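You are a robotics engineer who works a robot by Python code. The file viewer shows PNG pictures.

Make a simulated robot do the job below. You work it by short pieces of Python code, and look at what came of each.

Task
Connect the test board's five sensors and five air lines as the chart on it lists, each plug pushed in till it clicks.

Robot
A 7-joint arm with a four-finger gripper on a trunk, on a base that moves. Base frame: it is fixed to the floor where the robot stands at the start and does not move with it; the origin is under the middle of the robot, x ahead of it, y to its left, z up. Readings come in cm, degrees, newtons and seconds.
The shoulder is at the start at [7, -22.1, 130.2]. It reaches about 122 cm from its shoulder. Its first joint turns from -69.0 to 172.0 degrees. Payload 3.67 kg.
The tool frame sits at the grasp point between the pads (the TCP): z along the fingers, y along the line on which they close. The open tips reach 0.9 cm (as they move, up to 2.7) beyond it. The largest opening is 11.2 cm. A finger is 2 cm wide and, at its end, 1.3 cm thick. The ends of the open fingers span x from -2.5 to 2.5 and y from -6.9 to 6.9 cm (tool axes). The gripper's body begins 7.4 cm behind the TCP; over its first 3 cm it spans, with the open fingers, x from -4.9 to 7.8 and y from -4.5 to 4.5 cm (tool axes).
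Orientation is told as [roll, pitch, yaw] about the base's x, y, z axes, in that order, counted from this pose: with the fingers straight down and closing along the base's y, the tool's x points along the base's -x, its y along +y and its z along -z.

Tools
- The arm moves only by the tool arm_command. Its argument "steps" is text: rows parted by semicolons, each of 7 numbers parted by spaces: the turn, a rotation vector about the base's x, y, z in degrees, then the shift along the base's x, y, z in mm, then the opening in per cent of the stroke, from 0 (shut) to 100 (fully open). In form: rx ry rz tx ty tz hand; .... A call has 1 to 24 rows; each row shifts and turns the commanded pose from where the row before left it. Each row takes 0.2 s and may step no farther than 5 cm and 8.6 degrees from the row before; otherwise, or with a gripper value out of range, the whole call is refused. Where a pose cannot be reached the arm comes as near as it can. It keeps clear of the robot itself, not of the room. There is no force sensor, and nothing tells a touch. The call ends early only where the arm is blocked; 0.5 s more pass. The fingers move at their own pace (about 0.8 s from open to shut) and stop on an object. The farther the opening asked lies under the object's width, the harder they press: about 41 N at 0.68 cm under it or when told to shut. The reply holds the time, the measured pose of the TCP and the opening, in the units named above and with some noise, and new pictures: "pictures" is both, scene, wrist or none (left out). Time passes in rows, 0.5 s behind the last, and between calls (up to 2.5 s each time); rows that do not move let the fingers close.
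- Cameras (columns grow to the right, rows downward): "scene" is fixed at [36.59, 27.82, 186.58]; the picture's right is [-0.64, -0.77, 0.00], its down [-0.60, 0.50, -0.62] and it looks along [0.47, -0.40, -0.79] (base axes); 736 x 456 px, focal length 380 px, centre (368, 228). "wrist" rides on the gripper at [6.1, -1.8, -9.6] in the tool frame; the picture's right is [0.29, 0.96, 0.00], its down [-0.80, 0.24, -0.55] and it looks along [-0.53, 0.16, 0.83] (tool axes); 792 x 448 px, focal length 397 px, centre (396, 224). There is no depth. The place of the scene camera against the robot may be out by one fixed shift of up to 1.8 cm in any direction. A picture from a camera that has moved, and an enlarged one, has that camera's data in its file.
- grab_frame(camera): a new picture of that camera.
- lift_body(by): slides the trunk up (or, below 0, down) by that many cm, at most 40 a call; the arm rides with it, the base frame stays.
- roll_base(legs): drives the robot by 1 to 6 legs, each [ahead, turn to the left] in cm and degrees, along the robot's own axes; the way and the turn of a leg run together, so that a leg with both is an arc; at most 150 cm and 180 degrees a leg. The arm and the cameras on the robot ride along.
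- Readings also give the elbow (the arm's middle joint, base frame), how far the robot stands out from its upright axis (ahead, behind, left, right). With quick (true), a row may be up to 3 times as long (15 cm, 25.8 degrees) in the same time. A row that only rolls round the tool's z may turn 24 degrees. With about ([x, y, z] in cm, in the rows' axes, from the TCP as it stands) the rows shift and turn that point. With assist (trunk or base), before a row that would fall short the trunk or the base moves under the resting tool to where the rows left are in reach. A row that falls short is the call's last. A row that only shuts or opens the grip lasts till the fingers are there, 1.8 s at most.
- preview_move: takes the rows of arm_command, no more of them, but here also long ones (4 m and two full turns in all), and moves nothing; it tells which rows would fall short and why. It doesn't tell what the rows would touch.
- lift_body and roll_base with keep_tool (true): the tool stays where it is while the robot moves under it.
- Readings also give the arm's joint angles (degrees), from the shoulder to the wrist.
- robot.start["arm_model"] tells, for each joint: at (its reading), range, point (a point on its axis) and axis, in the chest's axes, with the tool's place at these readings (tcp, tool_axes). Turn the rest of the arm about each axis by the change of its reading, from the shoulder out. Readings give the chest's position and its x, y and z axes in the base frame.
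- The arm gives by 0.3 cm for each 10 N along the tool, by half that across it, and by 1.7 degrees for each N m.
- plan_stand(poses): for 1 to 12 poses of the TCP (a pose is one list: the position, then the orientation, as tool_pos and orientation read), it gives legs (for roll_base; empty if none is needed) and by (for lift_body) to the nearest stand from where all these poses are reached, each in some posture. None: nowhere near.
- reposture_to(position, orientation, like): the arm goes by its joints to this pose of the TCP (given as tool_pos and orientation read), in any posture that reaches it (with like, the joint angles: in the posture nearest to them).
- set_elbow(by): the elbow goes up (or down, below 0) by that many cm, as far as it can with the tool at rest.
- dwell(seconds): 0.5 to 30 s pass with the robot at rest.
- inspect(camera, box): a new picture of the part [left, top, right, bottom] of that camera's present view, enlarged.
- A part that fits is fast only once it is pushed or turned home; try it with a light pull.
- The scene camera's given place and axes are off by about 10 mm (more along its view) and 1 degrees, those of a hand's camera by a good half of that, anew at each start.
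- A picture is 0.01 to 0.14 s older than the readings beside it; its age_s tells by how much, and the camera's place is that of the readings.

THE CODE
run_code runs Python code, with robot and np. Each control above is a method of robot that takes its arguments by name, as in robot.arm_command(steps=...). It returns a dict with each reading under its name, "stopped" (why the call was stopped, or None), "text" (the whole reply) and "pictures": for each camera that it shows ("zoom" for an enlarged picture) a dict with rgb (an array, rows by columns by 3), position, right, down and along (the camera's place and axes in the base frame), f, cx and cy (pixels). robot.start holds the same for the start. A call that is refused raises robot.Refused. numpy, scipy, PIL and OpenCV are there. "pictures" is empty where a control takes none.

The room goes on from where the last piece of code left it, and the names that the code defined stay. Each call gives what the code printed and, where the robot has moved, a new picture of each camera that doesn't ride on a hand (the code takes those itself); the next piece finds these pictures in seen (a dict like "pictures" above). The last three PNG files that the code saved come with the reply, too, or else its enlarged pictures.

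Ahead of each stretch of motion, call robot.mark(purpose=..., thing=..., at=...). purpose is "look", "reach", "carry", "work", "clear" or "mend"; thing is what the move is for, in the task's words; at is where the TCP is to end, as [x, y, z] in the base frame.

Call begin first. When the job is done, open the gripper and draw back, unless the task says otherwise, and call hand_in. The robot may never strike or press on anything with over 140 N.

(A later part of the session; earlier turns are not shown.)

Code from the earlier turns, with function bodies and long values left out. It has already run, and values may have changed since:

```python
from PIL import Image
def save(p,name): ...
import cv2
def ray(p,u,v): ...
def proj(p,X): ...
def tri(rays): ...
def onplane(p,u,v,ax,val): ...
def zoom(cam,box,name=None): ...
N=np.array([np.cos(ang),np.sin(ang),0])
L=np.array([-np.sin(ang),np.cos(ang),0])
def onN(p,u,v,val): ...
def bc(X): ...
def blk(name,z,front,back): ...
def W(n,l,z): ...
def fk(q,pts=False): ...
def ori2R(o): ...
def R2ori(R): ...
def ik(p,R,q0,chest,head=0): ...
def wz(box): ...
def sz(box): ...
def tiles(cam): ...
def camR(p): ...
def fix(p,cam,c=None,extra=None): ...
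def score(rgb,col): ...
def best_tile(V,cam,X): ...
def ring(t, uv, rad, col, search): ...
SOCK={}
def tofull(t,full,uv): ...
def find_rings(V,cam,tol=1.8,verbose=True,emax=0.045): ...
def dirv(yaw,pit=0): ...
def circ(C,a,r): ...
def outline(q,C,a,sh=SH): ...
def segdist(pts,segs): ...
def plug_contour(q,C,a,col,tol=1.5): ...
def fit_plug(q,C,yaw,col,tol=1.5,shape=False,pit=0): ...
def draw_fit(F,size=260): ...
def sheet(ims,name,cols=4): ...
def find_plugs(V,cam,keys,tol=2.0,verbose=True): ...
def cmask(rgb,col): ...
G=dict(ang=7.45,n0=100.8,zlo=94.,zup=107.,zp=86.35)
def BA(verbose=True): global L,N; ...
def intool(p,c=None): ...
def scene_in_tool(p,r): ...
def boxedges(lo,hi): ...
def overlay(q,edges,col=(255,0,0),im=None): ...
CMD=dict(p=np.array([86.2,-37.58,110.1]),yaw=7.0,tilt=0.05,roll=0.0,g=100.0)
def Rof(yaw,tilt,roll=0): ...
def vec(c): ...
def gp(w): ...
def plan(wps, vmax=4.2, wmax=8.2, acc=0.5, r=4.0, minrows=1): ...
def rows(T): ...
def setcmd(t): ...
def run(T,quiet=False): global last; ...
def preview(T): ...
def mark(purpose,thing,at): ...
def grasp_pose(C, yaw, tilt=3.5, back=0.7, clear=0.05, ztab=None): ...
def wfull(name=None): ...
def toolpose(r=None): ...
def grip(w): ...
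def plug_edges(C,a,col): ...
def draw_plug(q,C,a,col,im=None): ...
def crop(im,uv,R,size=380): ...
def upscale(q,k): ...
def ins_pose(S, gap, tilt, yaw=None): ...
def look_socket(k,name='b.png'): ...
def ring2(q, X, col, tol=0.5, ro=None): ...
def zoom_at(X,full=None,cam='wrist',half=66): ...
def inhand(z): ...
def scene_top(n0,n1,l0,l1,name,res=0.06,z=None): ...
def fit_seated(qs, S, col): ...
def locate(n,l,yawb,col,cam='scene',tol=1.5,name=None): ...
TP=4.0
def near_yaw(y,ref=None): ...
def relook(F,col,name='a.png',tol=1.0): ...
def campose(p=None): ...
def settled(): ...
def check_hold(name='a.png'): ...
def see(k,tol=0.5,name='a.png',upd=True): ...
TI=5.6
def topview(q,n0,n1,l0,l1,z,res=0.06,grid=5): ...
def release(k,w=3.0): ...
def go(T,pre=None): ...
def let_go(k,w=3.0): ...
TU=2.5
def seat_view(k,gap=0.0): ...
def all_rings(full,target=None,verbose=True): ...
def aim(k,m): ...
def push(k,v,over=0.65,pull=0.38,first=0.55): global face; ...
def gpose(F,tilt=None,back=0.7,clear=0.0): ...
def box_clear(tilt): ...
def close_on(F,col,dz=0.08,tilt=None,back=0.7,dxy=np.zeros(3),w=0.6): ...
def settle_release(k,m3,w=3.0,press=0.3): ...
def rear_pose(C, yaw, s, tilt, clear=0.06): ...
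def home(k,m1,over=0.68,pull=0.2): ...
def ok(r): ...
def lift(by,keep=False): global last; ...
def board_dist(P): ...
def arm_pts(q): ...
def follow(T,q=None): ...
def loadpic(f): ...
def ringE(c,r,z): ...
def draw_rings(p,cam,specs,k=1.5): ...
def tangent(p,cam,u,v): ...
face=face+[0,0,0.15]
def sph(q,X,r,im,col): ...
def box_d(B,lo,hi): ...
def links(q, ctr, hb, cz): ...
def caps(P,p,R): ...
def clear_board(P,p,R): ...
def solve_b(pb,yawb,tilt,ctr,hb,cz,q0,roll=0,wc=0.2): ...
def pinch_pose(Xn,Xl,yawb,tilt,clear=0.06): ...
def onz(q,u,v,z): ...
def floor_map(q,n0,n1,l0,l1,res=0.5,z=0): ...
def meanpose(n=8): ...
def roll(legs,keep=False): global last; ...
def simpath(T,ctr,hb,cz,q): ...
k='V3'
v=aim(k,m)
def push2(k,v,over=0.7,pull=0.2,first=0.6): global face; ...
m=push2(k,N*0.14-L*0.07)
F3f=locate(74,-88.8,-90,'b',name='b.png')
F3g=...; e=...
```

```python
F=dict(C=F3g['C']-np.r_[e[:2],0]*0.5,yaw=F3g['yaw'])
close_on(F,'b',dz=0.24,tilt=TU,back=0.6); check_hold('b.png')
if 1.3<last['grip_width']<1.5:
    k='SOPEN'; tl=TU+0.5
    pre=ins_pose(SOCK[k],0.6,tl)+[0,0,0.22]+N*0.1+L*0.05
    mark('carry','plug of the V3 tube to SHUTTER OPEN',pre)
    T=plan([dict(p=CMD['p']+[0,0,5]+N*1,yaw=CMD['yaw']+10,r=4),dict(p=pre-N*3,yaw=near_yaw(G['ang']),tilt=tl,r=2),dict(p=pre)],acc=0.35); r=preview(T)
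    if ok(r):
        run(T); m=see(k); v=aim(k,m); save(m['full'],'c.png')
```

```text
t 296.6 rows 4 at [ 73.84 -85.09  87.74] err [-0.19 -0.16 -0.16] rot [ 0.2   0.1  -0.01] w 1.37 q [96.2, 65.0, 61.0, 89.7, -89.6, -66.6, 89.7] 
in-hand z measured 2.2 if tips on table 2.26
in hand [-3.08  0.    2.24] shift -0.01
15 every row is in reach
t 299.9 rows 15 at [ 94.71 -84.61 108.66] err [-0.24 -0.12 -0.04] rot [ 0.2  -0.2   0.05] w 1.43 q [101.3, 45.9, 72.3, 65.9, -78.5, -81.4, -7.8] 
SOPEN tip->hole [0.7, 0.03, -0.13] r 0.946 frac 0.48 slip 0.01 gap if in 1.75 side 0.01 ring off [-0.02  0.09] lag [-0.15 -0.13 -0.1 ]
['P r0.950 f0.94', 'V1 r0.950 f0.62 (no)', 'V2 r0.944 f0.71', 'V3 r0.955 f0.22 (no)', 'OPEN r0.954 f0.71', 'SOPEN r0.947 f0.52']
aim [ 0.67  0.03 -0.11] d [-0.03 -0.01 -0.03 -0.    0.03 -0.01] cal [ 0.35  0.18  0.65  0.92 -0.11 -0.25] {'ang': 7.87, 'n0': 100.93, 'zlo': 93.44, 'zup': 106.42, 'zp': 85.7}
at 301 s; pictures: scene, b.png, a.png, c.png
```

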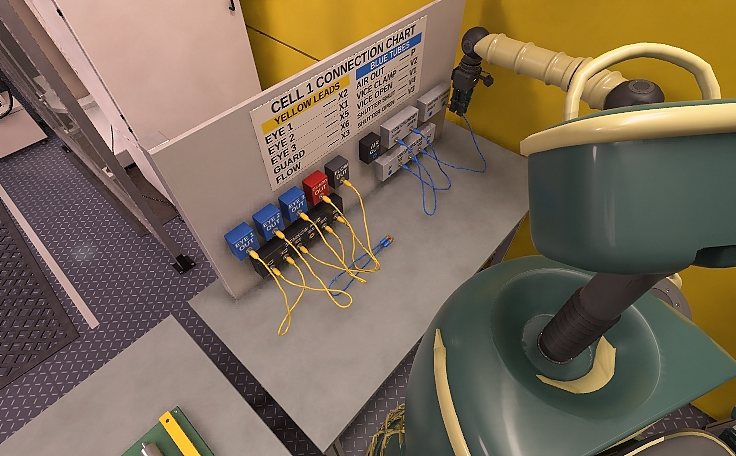

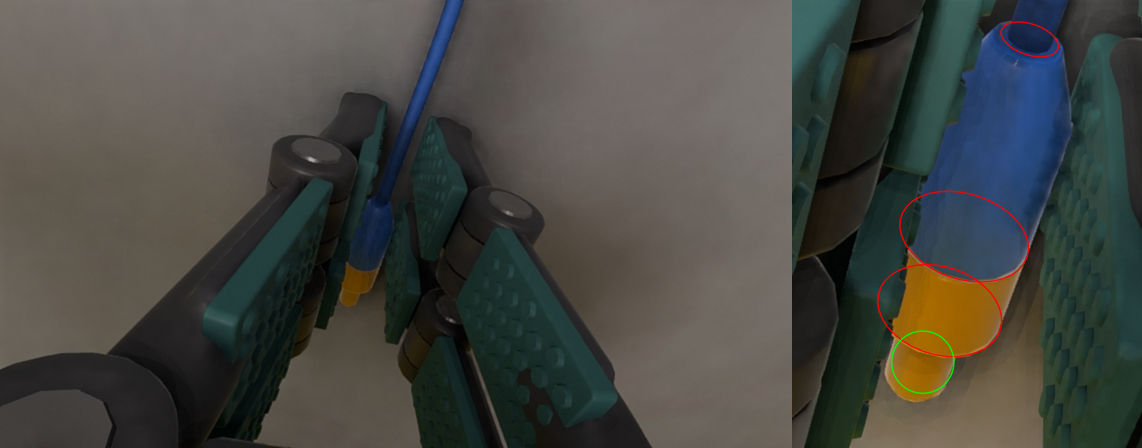

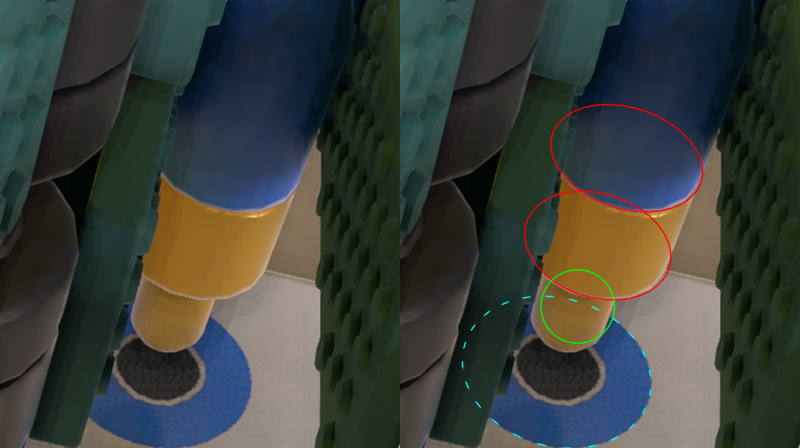

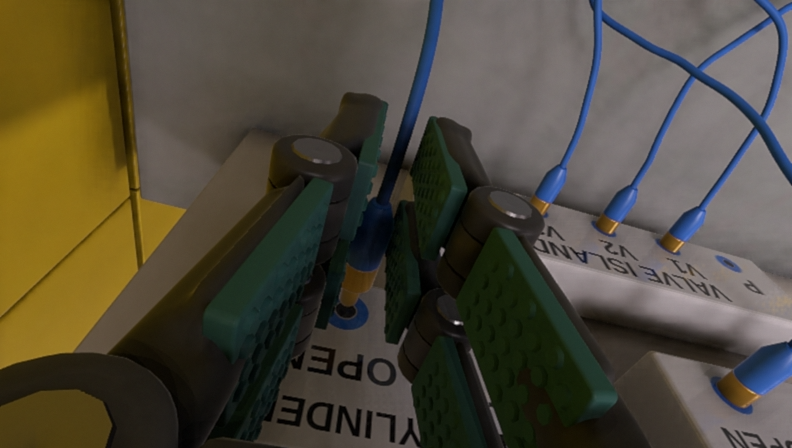

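```python
m=push(k,(v+m['v'])/2+[0,0,0.07]+L*0.03,over=0.7,pull=0.2,first=0.6)
```

```text
t 301.7 rows 4 at [ 95.91 -84.48 108.47] err [-0.31 -0.02 -0.18] rot [ 0.1  -0.2   0.05] w 1.43 q [101.0, 44.3, 72.1, 63.6, -77.9, -81.3, -8.5] 
SOPEN tip->hole [-0.6, -0.04, 0.05] r 0.967 frac 0.42 slip 0.01 gap if in 0.66 side -0.04 ring off [ 0.08 -0.1 ] lag [-0.28 -0.04 -0.24]
t 302.9 rows 5 at [ 96.69 -84.61 108.49] err [-0.83 -0.15 -0.16] rot [0.2  0.5  0.15] w 1.36 q [100.7, 42.7, 71.8, 61.3, -77.3, -82.0, -9.4] 
SOPEN tip->hole [-1.19, 0.01, -0.01] r 0.971 frac 0.42 slip 0.0 gap if in 0.01 side 0.01 ring off [-0.03 -0.03] lag [-0.98 -0.2  -0.04]
t 304.0 rows 3 at [ 96.54 -84.51 108.38] err [-0.07 -0.05 -0.27] rot [-0.1  -0.3  -0.06] w 1.36 q [101.1, 43.7, 71.5, 62.7, -77.5, -81.0, -8.7] 
SOPEN tip->hole [-1.2, 0.0, 0.02] r 0.968 frac 0.42 slip 0.0 gap if in 0.03 side 0.01 ring off [ 0.03 -0.1 ] lag [-0.07 -0.12 -0.21]
HOLDS 0.012
at 304 s; pictures: scene, a.png
```

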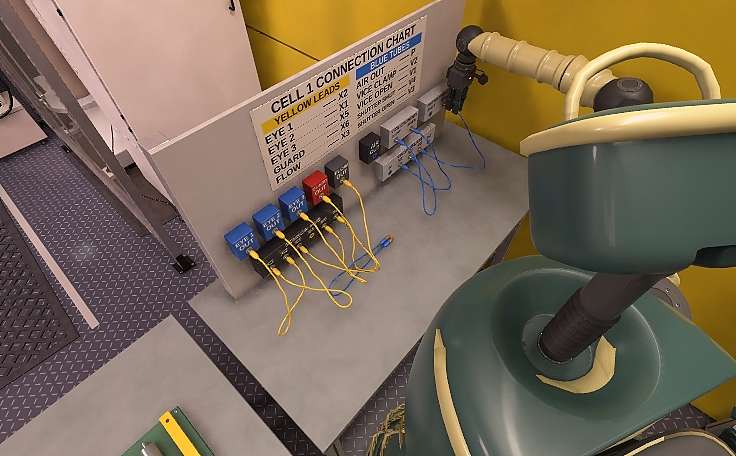

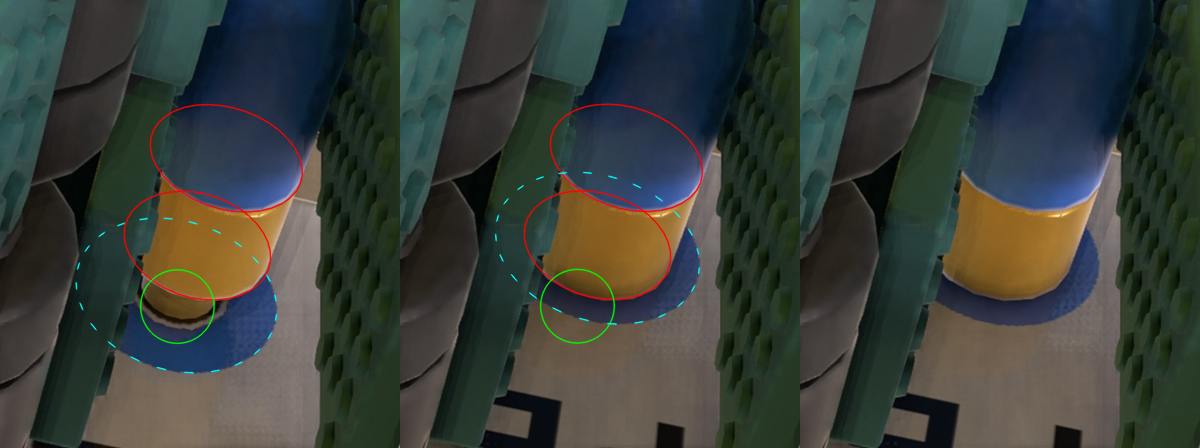

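```python
let_go('SOPEN')
F2=dict(C=W(85.2,-36.75,G['zp']),yaw=-90+G['ang']); p0=CMD['p'].copy()
mark('reach','plug of the fourth air tube',gpose(F2))
T=plan([dict(p=p0+[0,0,4.0]-N*1.0,r=1.5),dict(p=W(89,-72,114),r=8),dict(p=W(84,-48,111),yaw=near_yaw(G['ang']-12),tilt=TP)]); r=preview(T)
if ok(r):
    run(T); fy=wfull(); Image.fromarray(cv2.resize(fy['rgb'],None,fx=1.6,fy=1.6,interpolation=cv2.INTER_CUBIC)).save('a.png')
    zs_=sz([290,160,450,310]); Image.fromarray(cv2.resize(zs_['rgb'],None,fx=1.6,fy=1.6,interpolation=cv2.INTER_CUBIC)).save('b.png')
```

```text
t 304.6 rows 1 at [ 96.51 -84.6  108.5 ] err [-0.09 -0.15 -0.15] rot [ 0.4  -0.2  -0.04] w 2.96 q [101.0, 43.5, 71.6, 62.3, -77.0, -81.3, -9.0] 
12 every row is in reach
t 307.5 rows 12 at [ 83.99 -48.16 111.07] err [-0.01 -0.16  0.07] rot [ 0.13 -0.33  0.14] w 2.96 q [109.7, 48.8, 71.8, 116.6, -83.2, -78.7, 51.5]
at 307 s; pictures: scene, a.png, b.png
```

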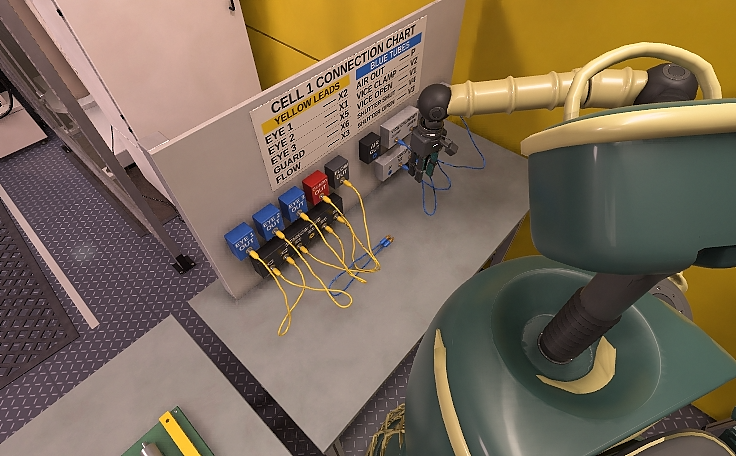

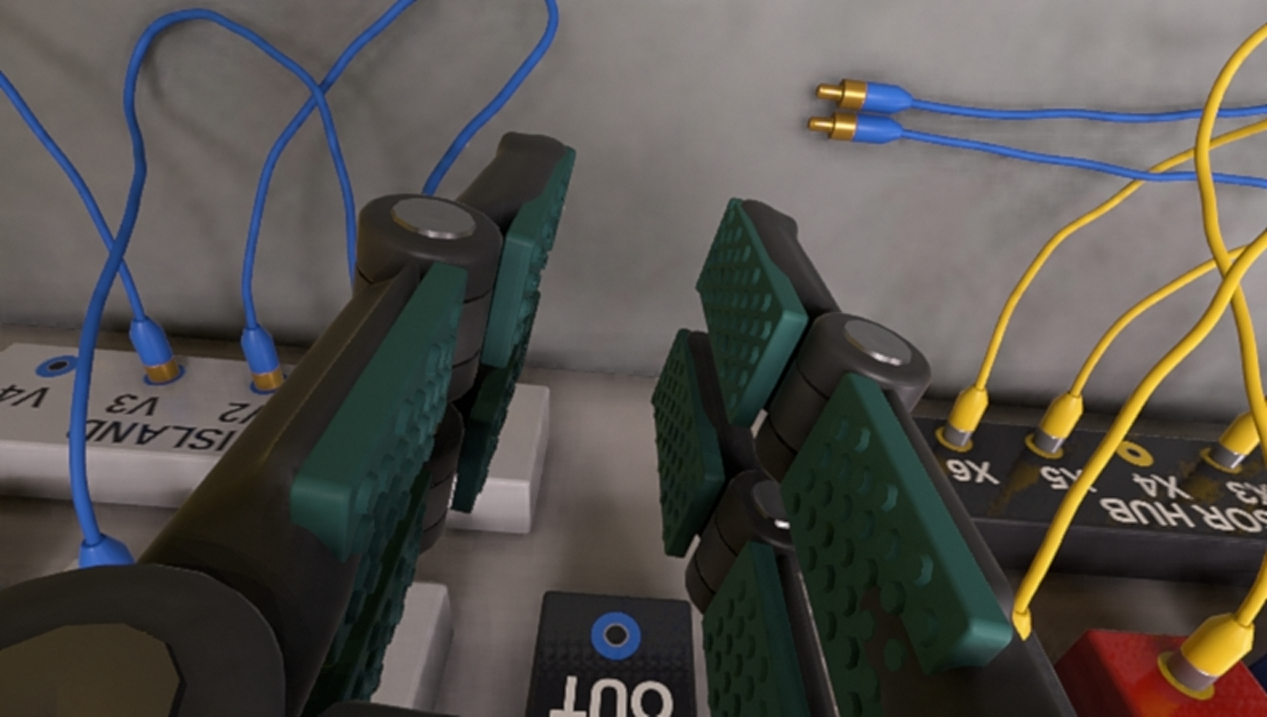

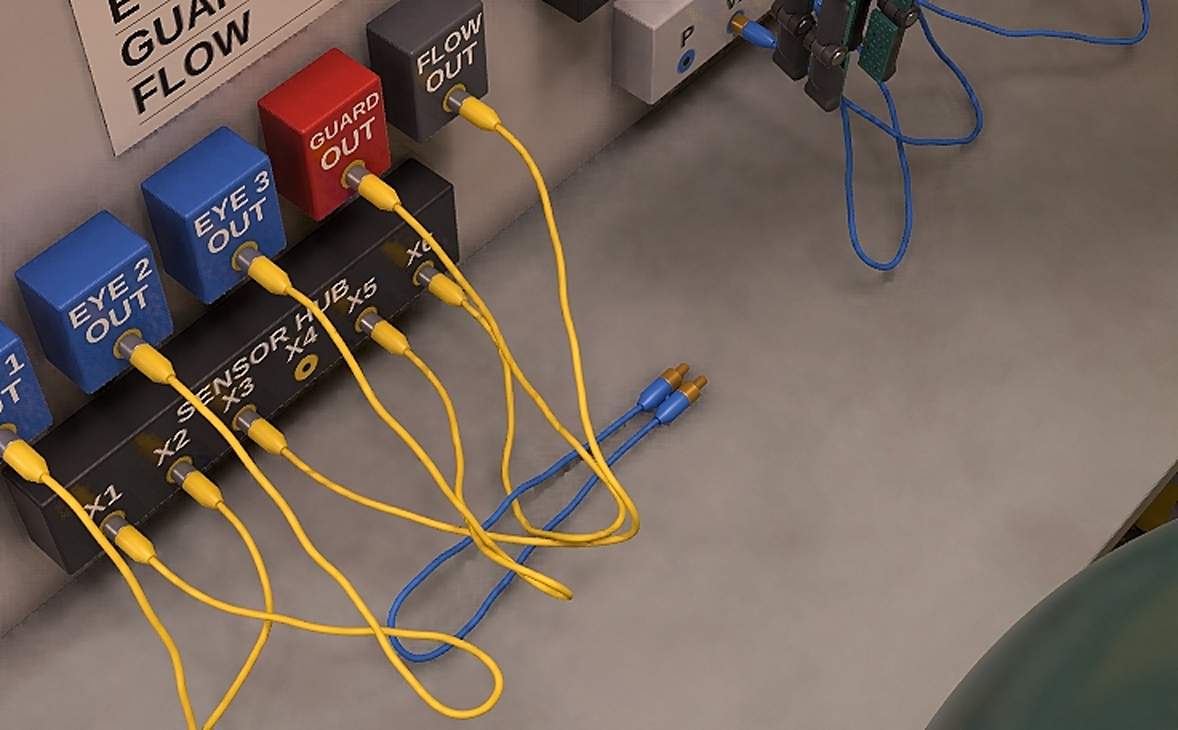

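```python
def tri(qa,A,qb,B,s=1.6):
    B=np.array(B,float)/s; Bd=np.concatenate([np.linspace(B[i],B[i+1],30) for i in range(len(B)-1)]); out=[]
    for a in np.array(A,float)/s:
        o,d=ray(qa,*a); best=None
        for b in Bd:
            o2,d2=ray(qb,*b); t=np.linalg.lstsq(np.stack([d,-d2],1),o2-o,rcond=None)[0]; X=o+d*t[0]; e=np.linalg.norm(X-o2-d2*t[1])
            if best is None or e<best[0]: best=(e,X)
        out.append(best[1]); print('  ',bc(best[1]).round(1),round(best[0],2))
    return np.array(out)
qy=fix(fy,'wrist'); qz=fix(zs_,'scene')
print('FLOW upper'); FL=tri(qy,[(1022,610),(1075,500),(1140,395),(1200,330),(1240,270),(1265,238)],qz,[(498,125),(535,165),(557,250),(570,335),(582,400),(597,460),(625,495),(637,525)])
print('GUARD upper'); GU=tri(qy,[(1256,400),(1238,300),(1210,220),(1202,150),(1220,80),(1262,32)],qz,[(397,205),(440,255),(480,315),(520,385),(560,432),(595,465),(620,505),(618,530)])
print('X6 lower'); X6_=tri(qy,[(985,380),(1010,305),(1055,240),(1110,205),(1150,175),(1200,148),(1260,126)],qz,[(463,302),(495,335),(510,385),(508,440),(508,480),(520,520),(545,535),(590,537)])
print('B2a'); tri(qy,[(905,133),(1000,150),(1100,167),(1150,177),(1260,181)],qz,[(640,405),(600,435),(555,468),(515,492),(490,525),(440,555)])
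print('B2b'); tri(qy,[(915,103),(1000,115),(1100,114),(1190,116),(1260,110)],qz,[(660,422),(620,455),(580,495),(545,528),(510,575)])
Image.fromarray(topview(fix(zoom_at(W(86,-37,85.7),fy,half=70),'wrist'),82,90,-41,-30,G['zp'],0.0125,1)).save('a.png')
z2_=sz([335,245,375,285]); save(z2_,'b.png')
```

```text
FLOW upper
   [ 97.2 -32.6 106.5] 0.0
   [ 93.1 -31.8 104.7] 0.07
   [ 90.  -29.9 102.5] 0.03
   [ 87.9 -28.2 101.3] 0.02
   [ 86.2 -27.   99.9] 0.04
   [ 85.3 -26.2  99.3] 0.04
GUARD upper
   [ 90.8 -24.1 101.1] 0.04
   [ 88.3 -24.1  98. ] 0.08
   [ 86.3 -24.6  95.2] 0.06
   [ 84.1 -25.   93.4] 0.01
   [ 81.7 -24.9  92.1] 0.04
   [ 80.  -24.2  91.8] 0.0
X6 lower
   [ 96.7 -28.6  93.2] 0.04
   [ 93.2 -27.9  91.3] 0.03
   [ 90.6 -25.5  88.7] 0.01
   [ 88.6 -23.3  88.2] 0.01
   [ 86.9 -22.1  88.1] 0.03
   [ 85.3 -21.   88.7] 0.02
   [ 83.7 -20.4  90.3] 0.03
B2a
   [ 86.6 -34.1  86.1] 0.13
   [ 86.7 -29.5  87. ] 0.01
   [ 86.7 -24.8  88.2] 0.0
   [ 86.8 -22.7  88.9] 0.0
   [ 86.2 -18.1  89.6] 0.01
B2b
   [ 85.3 -33.7  85.1] 0.0
   [ 85.6 -29.   84.8] 0.0
   [ 84.6 -25.3  87. ] 0.01
   [ 84.  -22.   88.2] 0.0
   [ 83.  -21.1  90.5] 0.0
at 307 s; pictures: a.png, b.png
```

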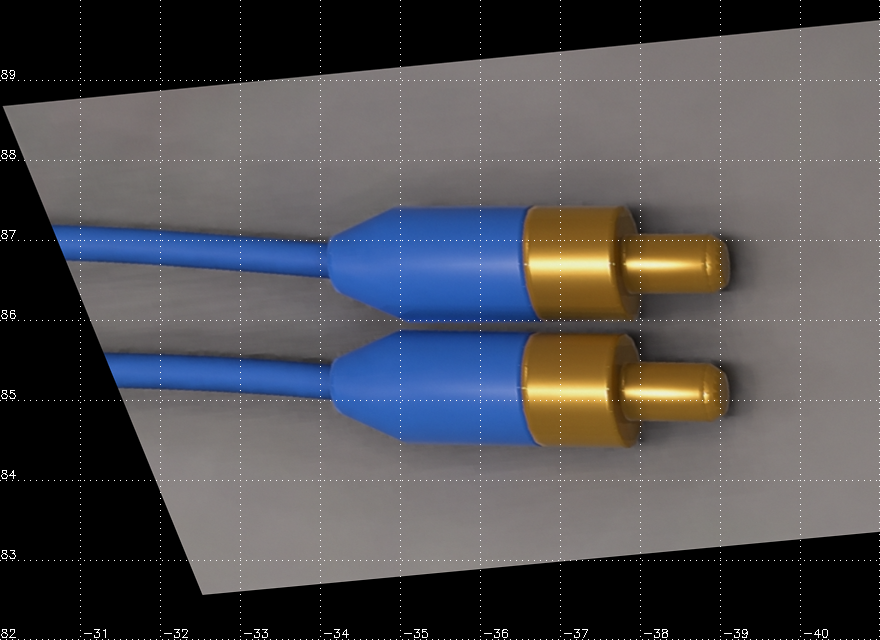

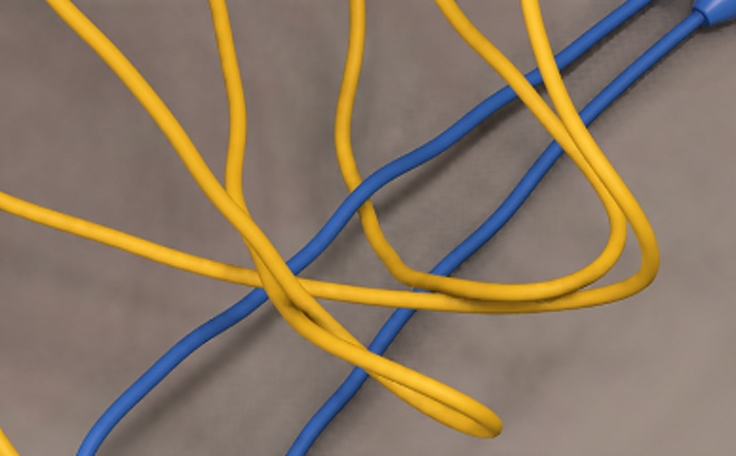

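```python
F2=dict(C=W(85.15,-36.7,G['zp']),yaw=-90.3+G['ang']); d2=dirv(F2['yaw'])
g0=gpose(F2)+[0,0,0.26]; st=g0+d2*8.6
mark('reach','plug of the fourth air tube',g0)
T=plan([dict(p=st+[0,0,4],yaw=near_yaw(F2['yaw']),tilt=TP,r=2),dict(p=st+[0,0,1.2])]); T[:,6]=CMD['g']; T[3:,6]=gp(2.0)
r=preview(T)
if ok(r):
    run(T); e=settled(); full=wfull('b.png')
    Image.fromarray(topview(fix(full,'wrist'),81,90,-43,-34,G['zp'],0.0125,1)).save('a.png')
```

```text
12 every row is in reach
t 310.4 rows 12 at [ 85.08 -42.15  88.77] err [-0.04 -0.2  -0.41] rot [0.   0.1  0.02] w 1.93 q [95.8, 37.5, 63.1, 112.9, -97.8, -70.0, 140.8] 
settled err [-0.12 -0.07 -0.37] rot [-0.07  0.09 -0.05]
at 310 s; pictures: scene, b.png, a.png
```

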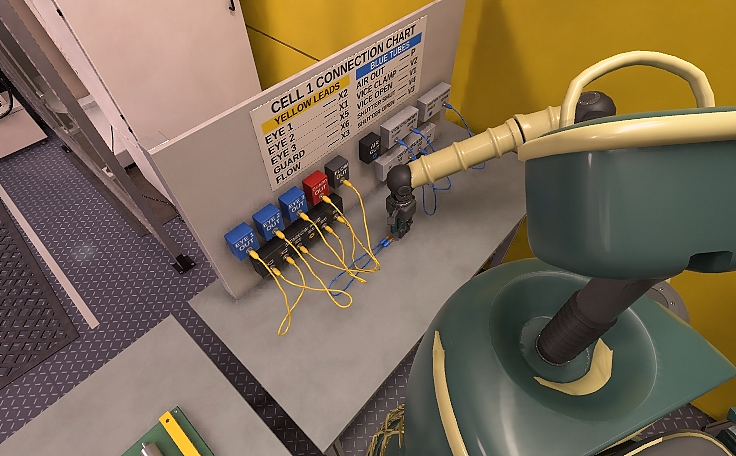

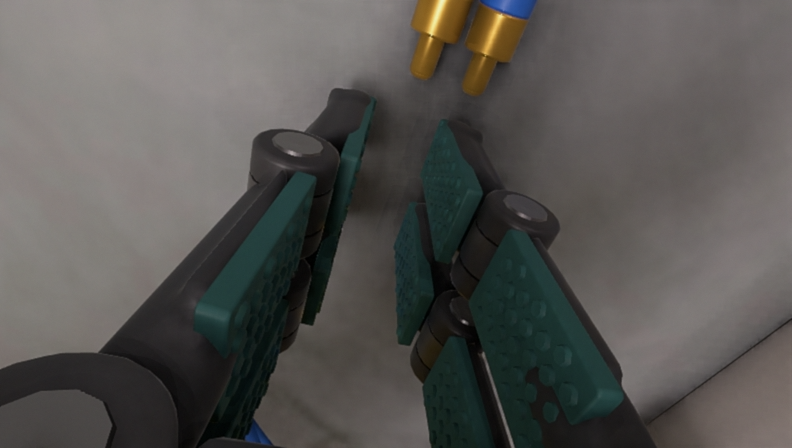

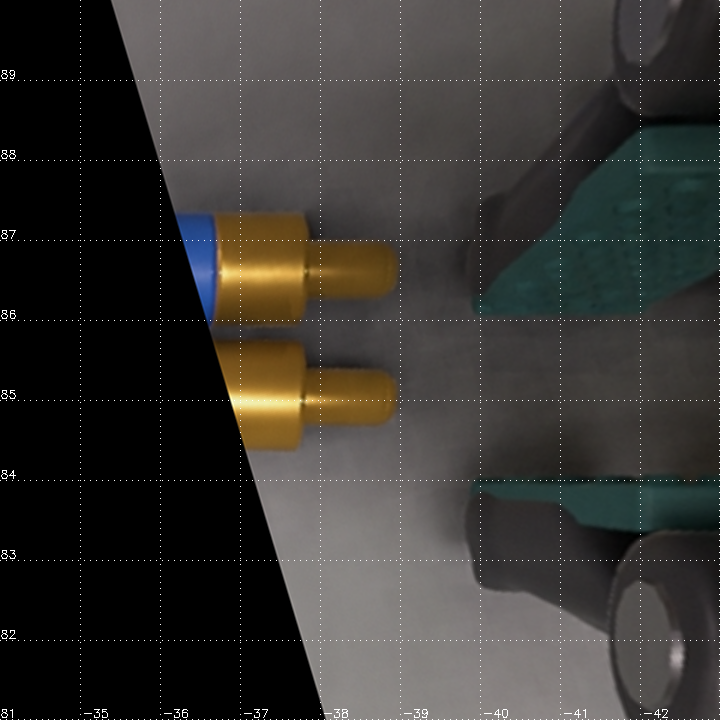

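```python
g0=gpose(F2)+[0,0,0.33]
T=plan([dict(p=g0+d2*8.4,r=0.3),dict(p=g0+d2*2.8)],vmax=1.0,acc=0.5); run(T)
F2b=relook(F2,'b',name='b.png',tol=0.6); e=settled(); save(sz([320,190,430,300]),'a.png')
```

```text
t 312.5 rows 9 at [ 85.06 -36.09  87.95] err [-0.09  0.06 -0.1 ] rot [-0.3   0.   -0.07] w 1.93 q [95.8, 32.3, 63.0, 114.4, -98.0, -69.8, 147.5] 
wrist C [ 85.26 -36.19] moved [0.11 0.51] dir -90.5 R 0.696 err 0.015
settled err [-0.16 -0.14 -0.03] rot [-0.12  0.03 -0.02]
at 313 s; pictures: scene, b.png, a.png
```

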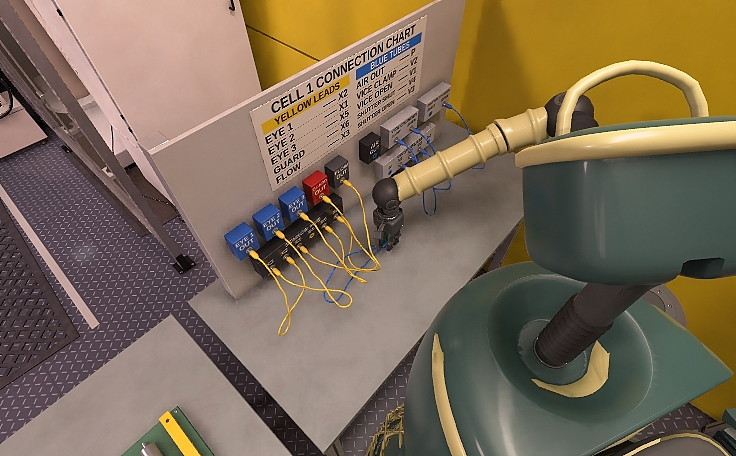

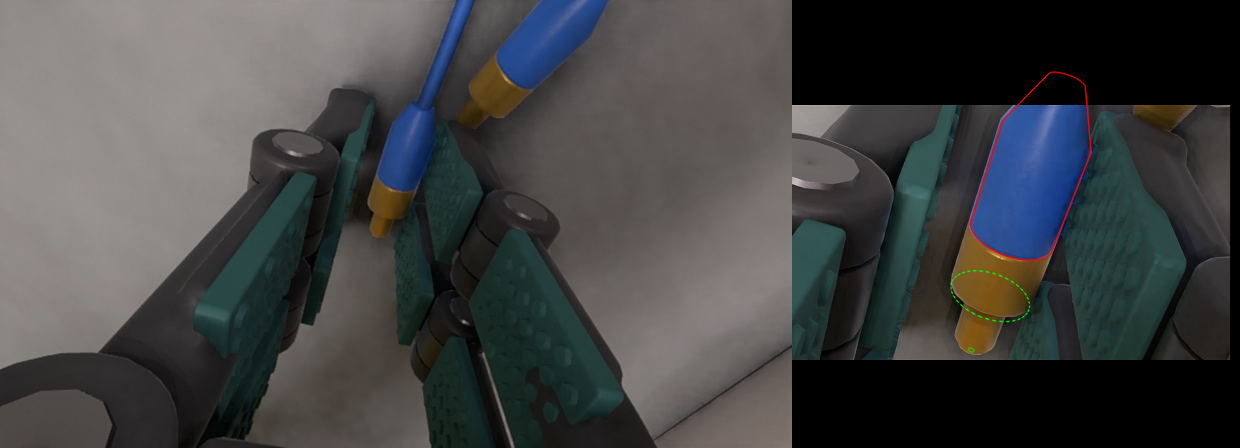

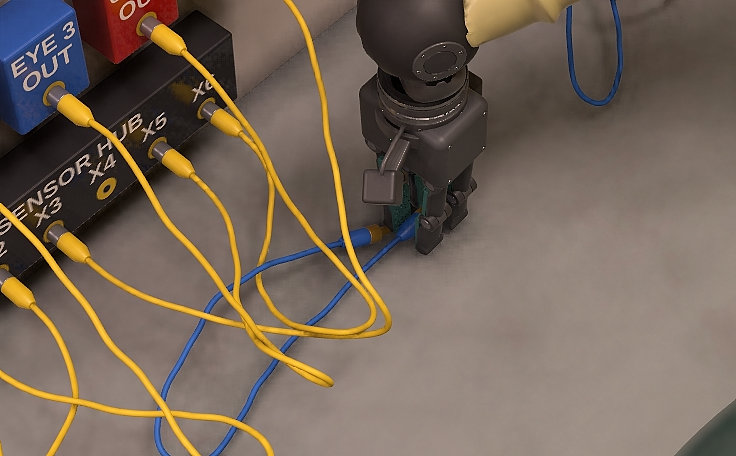

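```python
F2=dict(C=F2b['C']-np.r_[e[:2],0]*0.8,yaw=F2b['yaw']); d2=dirv(F2['yaw'])
g0=gpose(F2)+[0,0,0.22]; s_=(CMD['p']-g0)@d2
T=plan([dict(p=g0+d2*(s_-0.3),yaw=near_yaw(F2['yaw']),r=0.1),dict(p=g0)],vmax=0.8,acc=0.5); run(T)
F2c=relook(F2,'b',name='b.png',tol=0.9); e=settled(); save(sz([320,190,430,300]),'a.png')
```

```text
t 315.1 rows 7 at [ 85.31 -32.69  87.94] err [-0.11  0.04 -0.  ] rot [-0.2  -0.1   0.16] w 1.93 q [95.9, 29.2, 63.5, 114.7, -97.4, -70.0, 150.7] 
wrist C [ 85.45 -34.86] moved [0.07 1.22] dir -91.6 R 0.684 err 0.039
settled err [-0.16 -0.03 -0.12] rot [0.02 0.04 0.21]
at 315 s; pictures: scene, b.png, a.png
```

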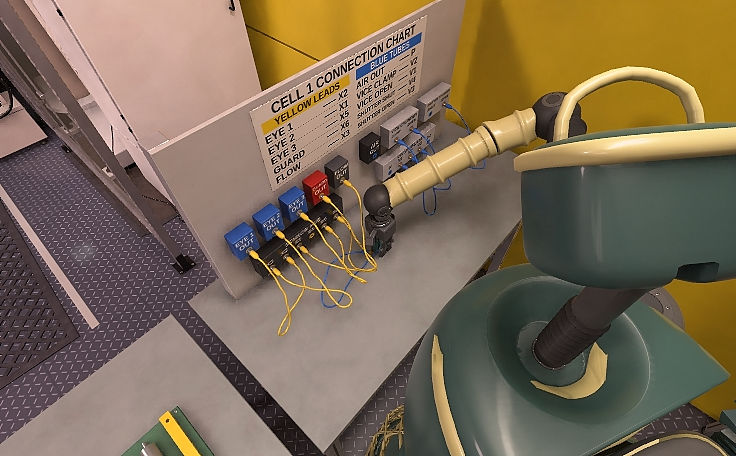

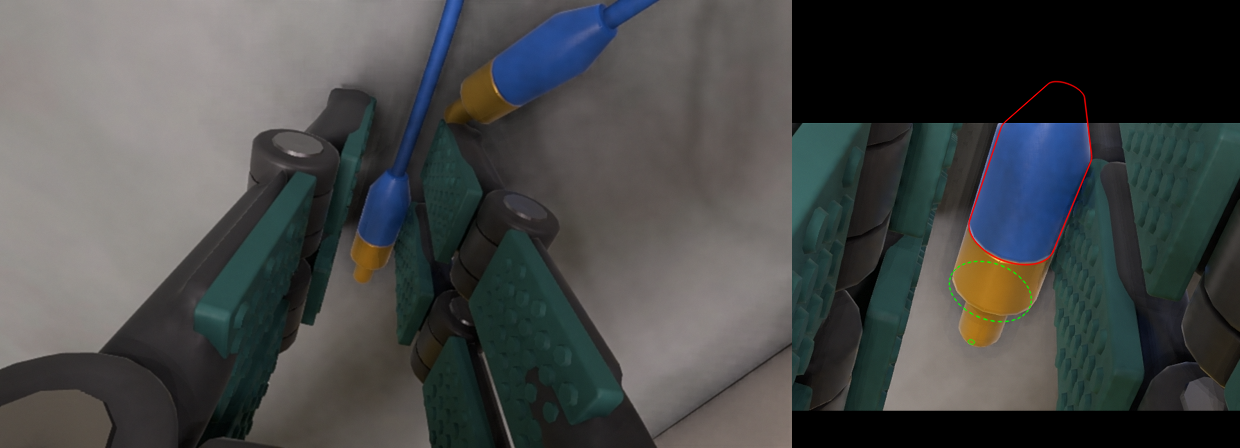

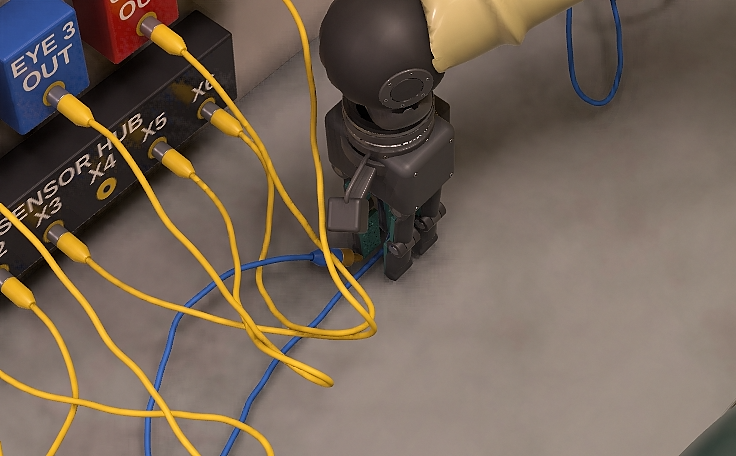

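```python
F2=dict(C=F2c['C']-np.r_[e[:2],0]*0.8,yaw=F2c['yaw']+0.5); d2=dirv(F2['yaw'])
g0=gpose(F2)+[0,0,0.2]; s_=(CMD['p']-g0)@d2; print(s_,bc(g0))
T=plan([dict(p=g0+d2*(s_-0.1),yaw=near_yaw(F2['yaw']),r=0.1),dict(p=g0)],vmax=0.6,acc=0.5); t0=vec(CMD); T=np.vstack([t0,T]); T[:,6]=gp(2.4); run(T)
F2d=relook(F2,'b',name='b.png',tol=0.9); e=settled(); save(sz([320,190,430,300]),'a.png')
```

```text
1.2478845804015204 [ 85.64 -31.49  87.92]
t 317.0 rows 6 at [ 85.54 -31.59  87.95] err [-0.1  -0.1   0.03] rot [-0.11 -0.4   0.44] w 2.34 q [96.0, 27.8, 63.5, 114.6, -97.5, -69.9, 152.3] 
wrist C [ 85.37 -34.69] moved [-0.2   0.15] dir -89.8 R 0.681 err 0.006
settled err [-0.16 -0.06 -0.14] rot [-0.15 -0.29  0.49]
at 317 s; pictures: scene, b.png, a.png
```

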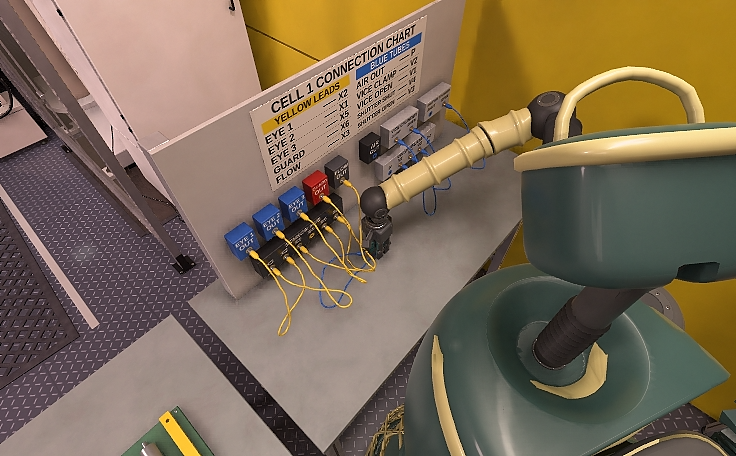

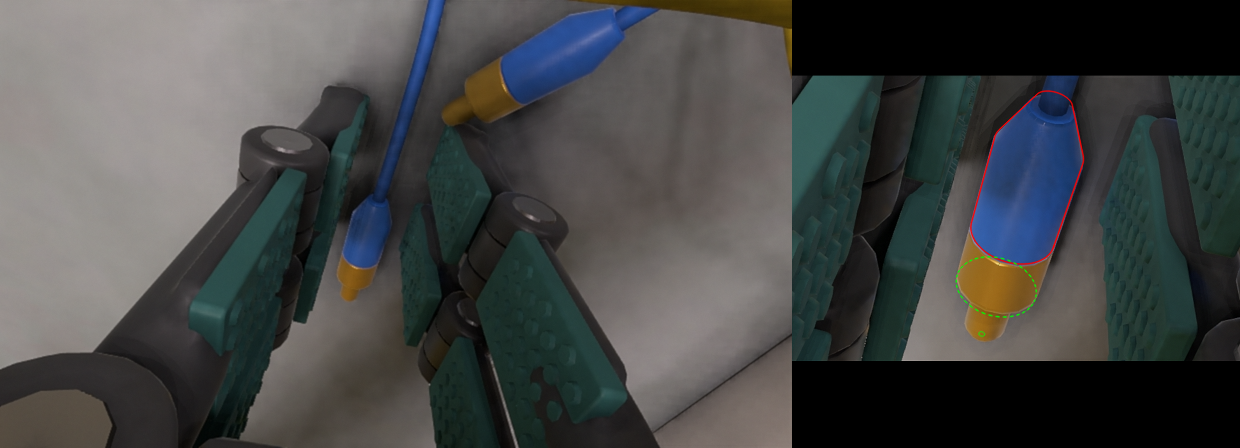

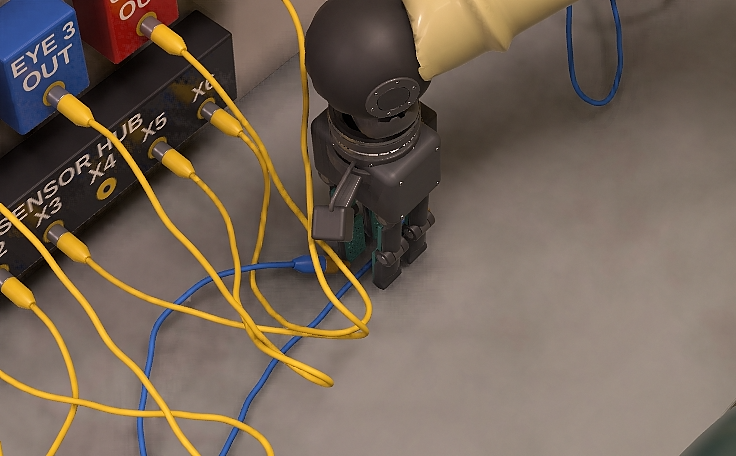

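```python
F2=dict(C=F2d['C']-np.r_[e[:2],0]*0.7,yaw=F2d['yaw'])
close_on(F2,'b',dz=0.12); check_hold(); print('box clear',box_clear(4.8),box_clear(TI))
```

```text
t 317.8 rows 2 at [ 85.32 -31.33  87.85] err [-0.15 -0.03  0.01] rot [-0.1  -0.2   0.18] w 1.38 q [96.1, 27.6, 63.4, 114.8, -97.5, -69.8, 151.7] 
in-hand z measured 2.4 if tips on table 2.42
in hand [-3.31  0.    2.42] shift 0.13
box clear 0.43393746950984263 0.5874296459383237
at 318 s; pictures: scene, a.png
```

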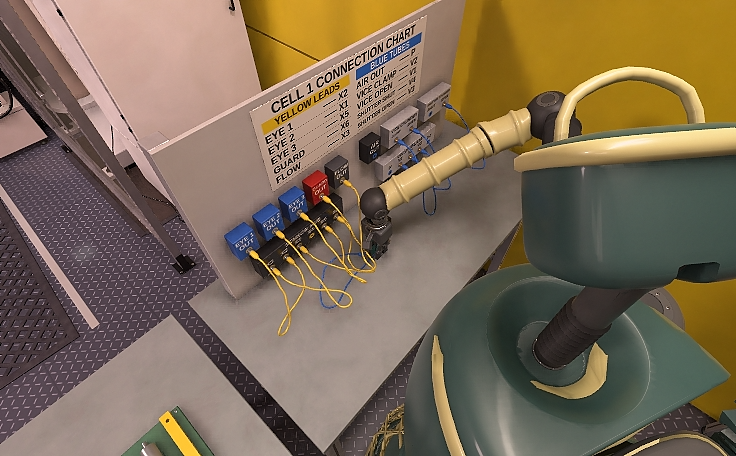

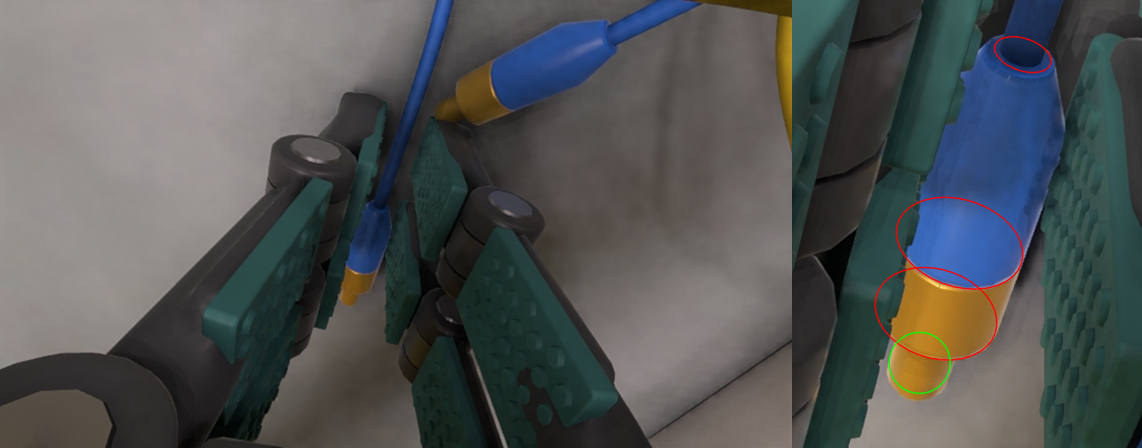

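```python
mark('carry','fourth air tube out of the yellow loop and to V4',ins_pose(SOCK['V4'],0.6,5.2))
y0=CMD['yaw']
T=plan([dict(p=W(85,-38,88.8),r=4),dict(p=W(72,-47,89.8),r=6),dict(p=W(69.5,-54,90))],vmax=2.2,acc=0.4); r=preview(T)
if ok(r):
    run(T); save(sz([290,190,470,320]),'a.png')
```

```text
16 every row is in reach
t 321.5 rows 16 at [ 69.38 -54.06  89.67] err [-0.12 -0.06 -0.33] rot [-0.2  -0.1  -0.03] w 1.38 q [103.1, 60.4, 54.0, 126.7, -103.3, -69.2, 131.4]
at 321 s; pictures: scene, a.png
```

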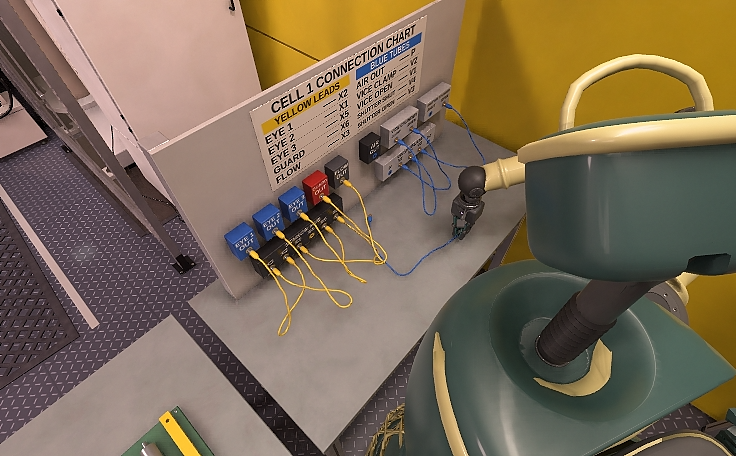

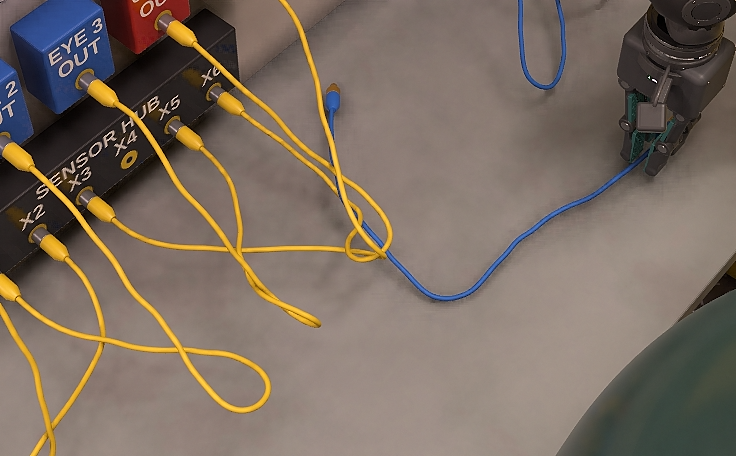

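```python
save(sz([350,205,410,280]),'a.png'); save(sz([358,238,398,272]),'b.png'); q=scene_top(56,104,-80,-10,'c.png',res=0.08)
```

```text
at 323 s; pictures: a.png, b.png, c.png
```

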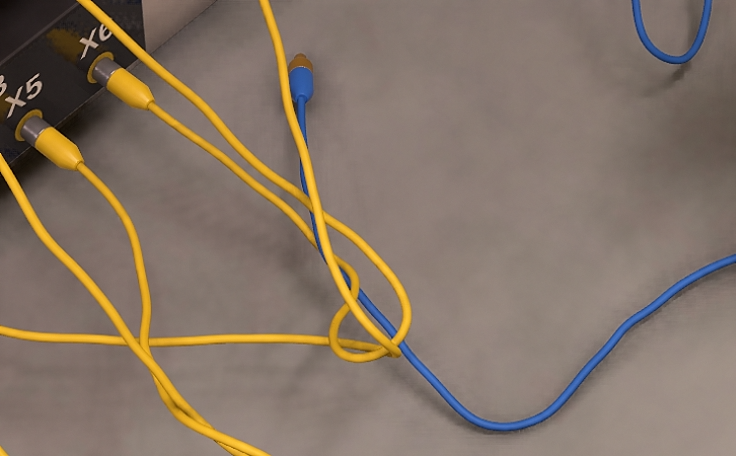

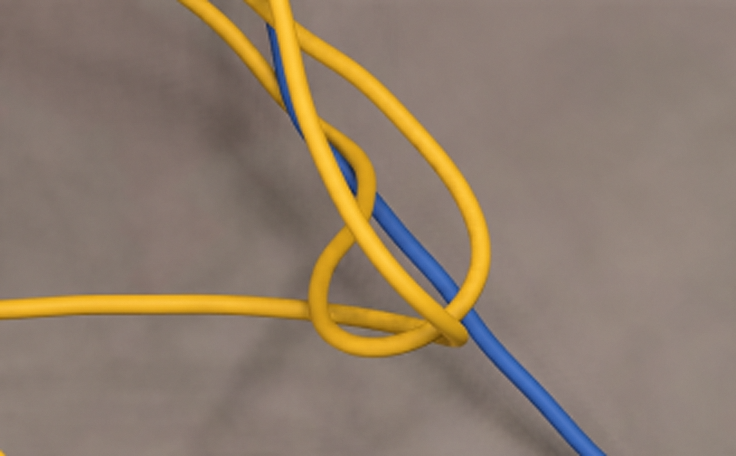

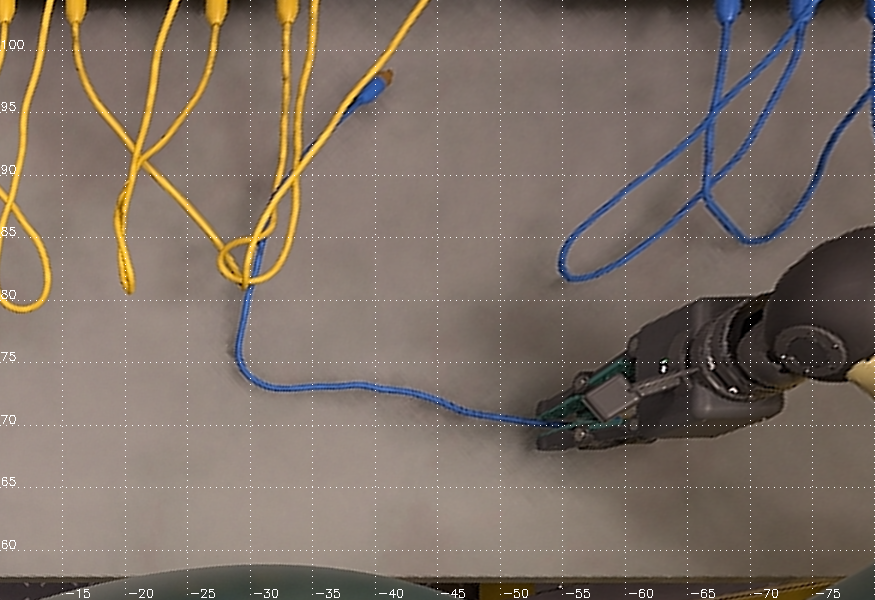

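```python
T=plan([dict(p=W(66.5,-64,90.3),r=5),dict(p=W(66.5,-75,90.8))],vmax=2.0,acc=0.4); r=preview(T)
if ok(r):
    run(T); save(sz([310,180,450,300]),'a.png'); q=scene_top(56,104,-100,-15,'c.png',res=0.08)
```

```text
13 every row is in reach
t 326.2 rows 13 at [ 66.28 -75.02  90.65] err [-0.22 -0.02 -0.15] rot [-0.2  -0.1  -0.03] w 1.38 q [107.1, 73.3, 51.8, 111.3, -97.9, -68.8, 102.5]
at 326 s; pictures: scene, a.png, c.png
```

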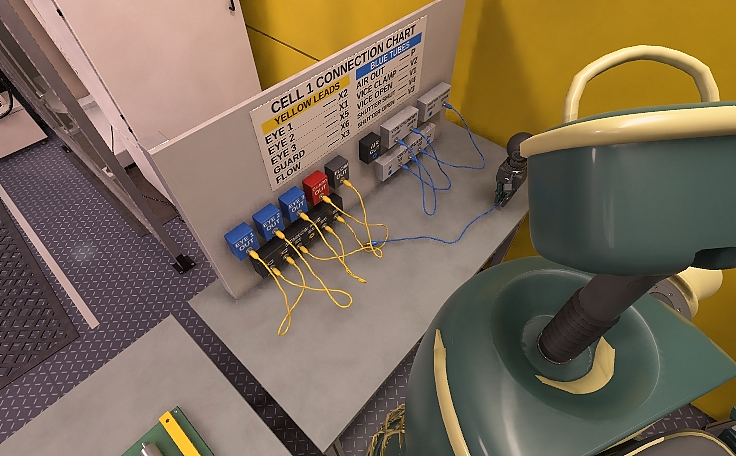

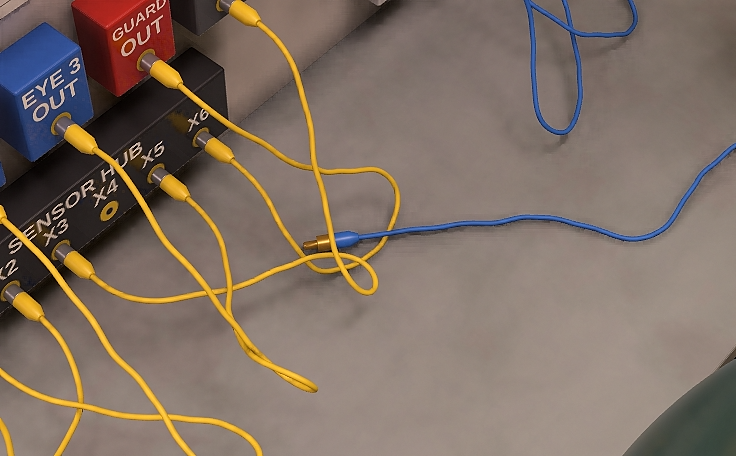

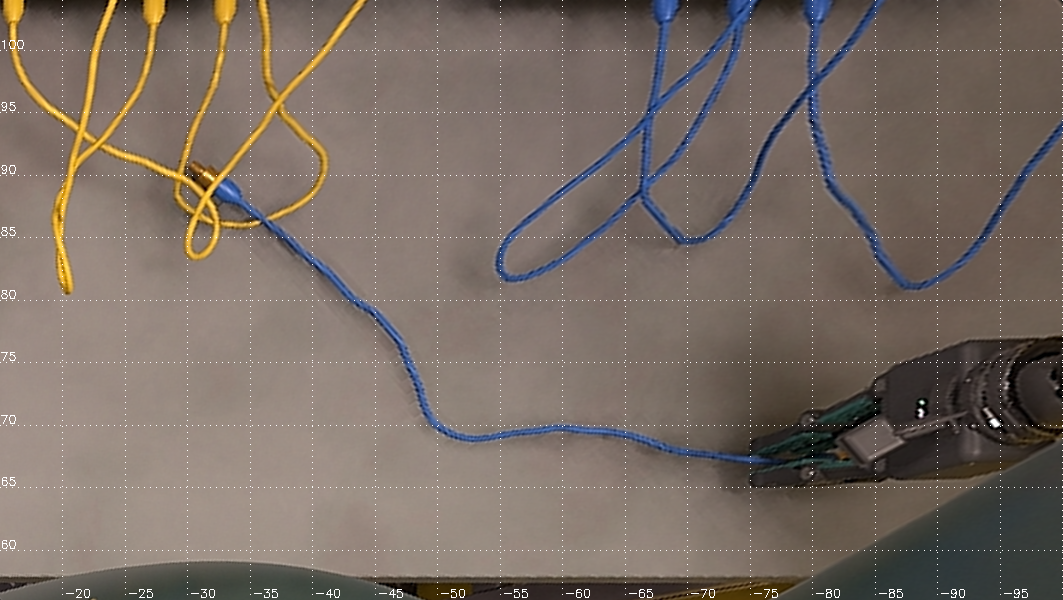

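```python
T=plan([dict(p=W(66.5,-86,91.5),r=5),dict(p=W(69,-91,95),yaw=near_yaw(G['ang']-70))],vmax=2.0,acc=0.4); r=preview(T)
if ok(r):
    run(T); q=scene_top(56,104,-100,-15,'c.png',res=0.08); print(last['chest axes'][2],bc(np.array(last['elbow'])))
```

```text
11 every row is in reach
t 328.9 rows 11 at [ 68.98 -91.07  94.78] err [-0.02 -0.07 -0.22] rot [ 0.07 -0.19 -0.06] w 1.38 q [106.6, 71.0, 55.3, 89.8, -88.0, -69.1, 61.6] 
[-0.0001, -0.0009, 1.0] [ 24.16 -78.24 131.86]
at 329 s; pictures: scene, c.png
```

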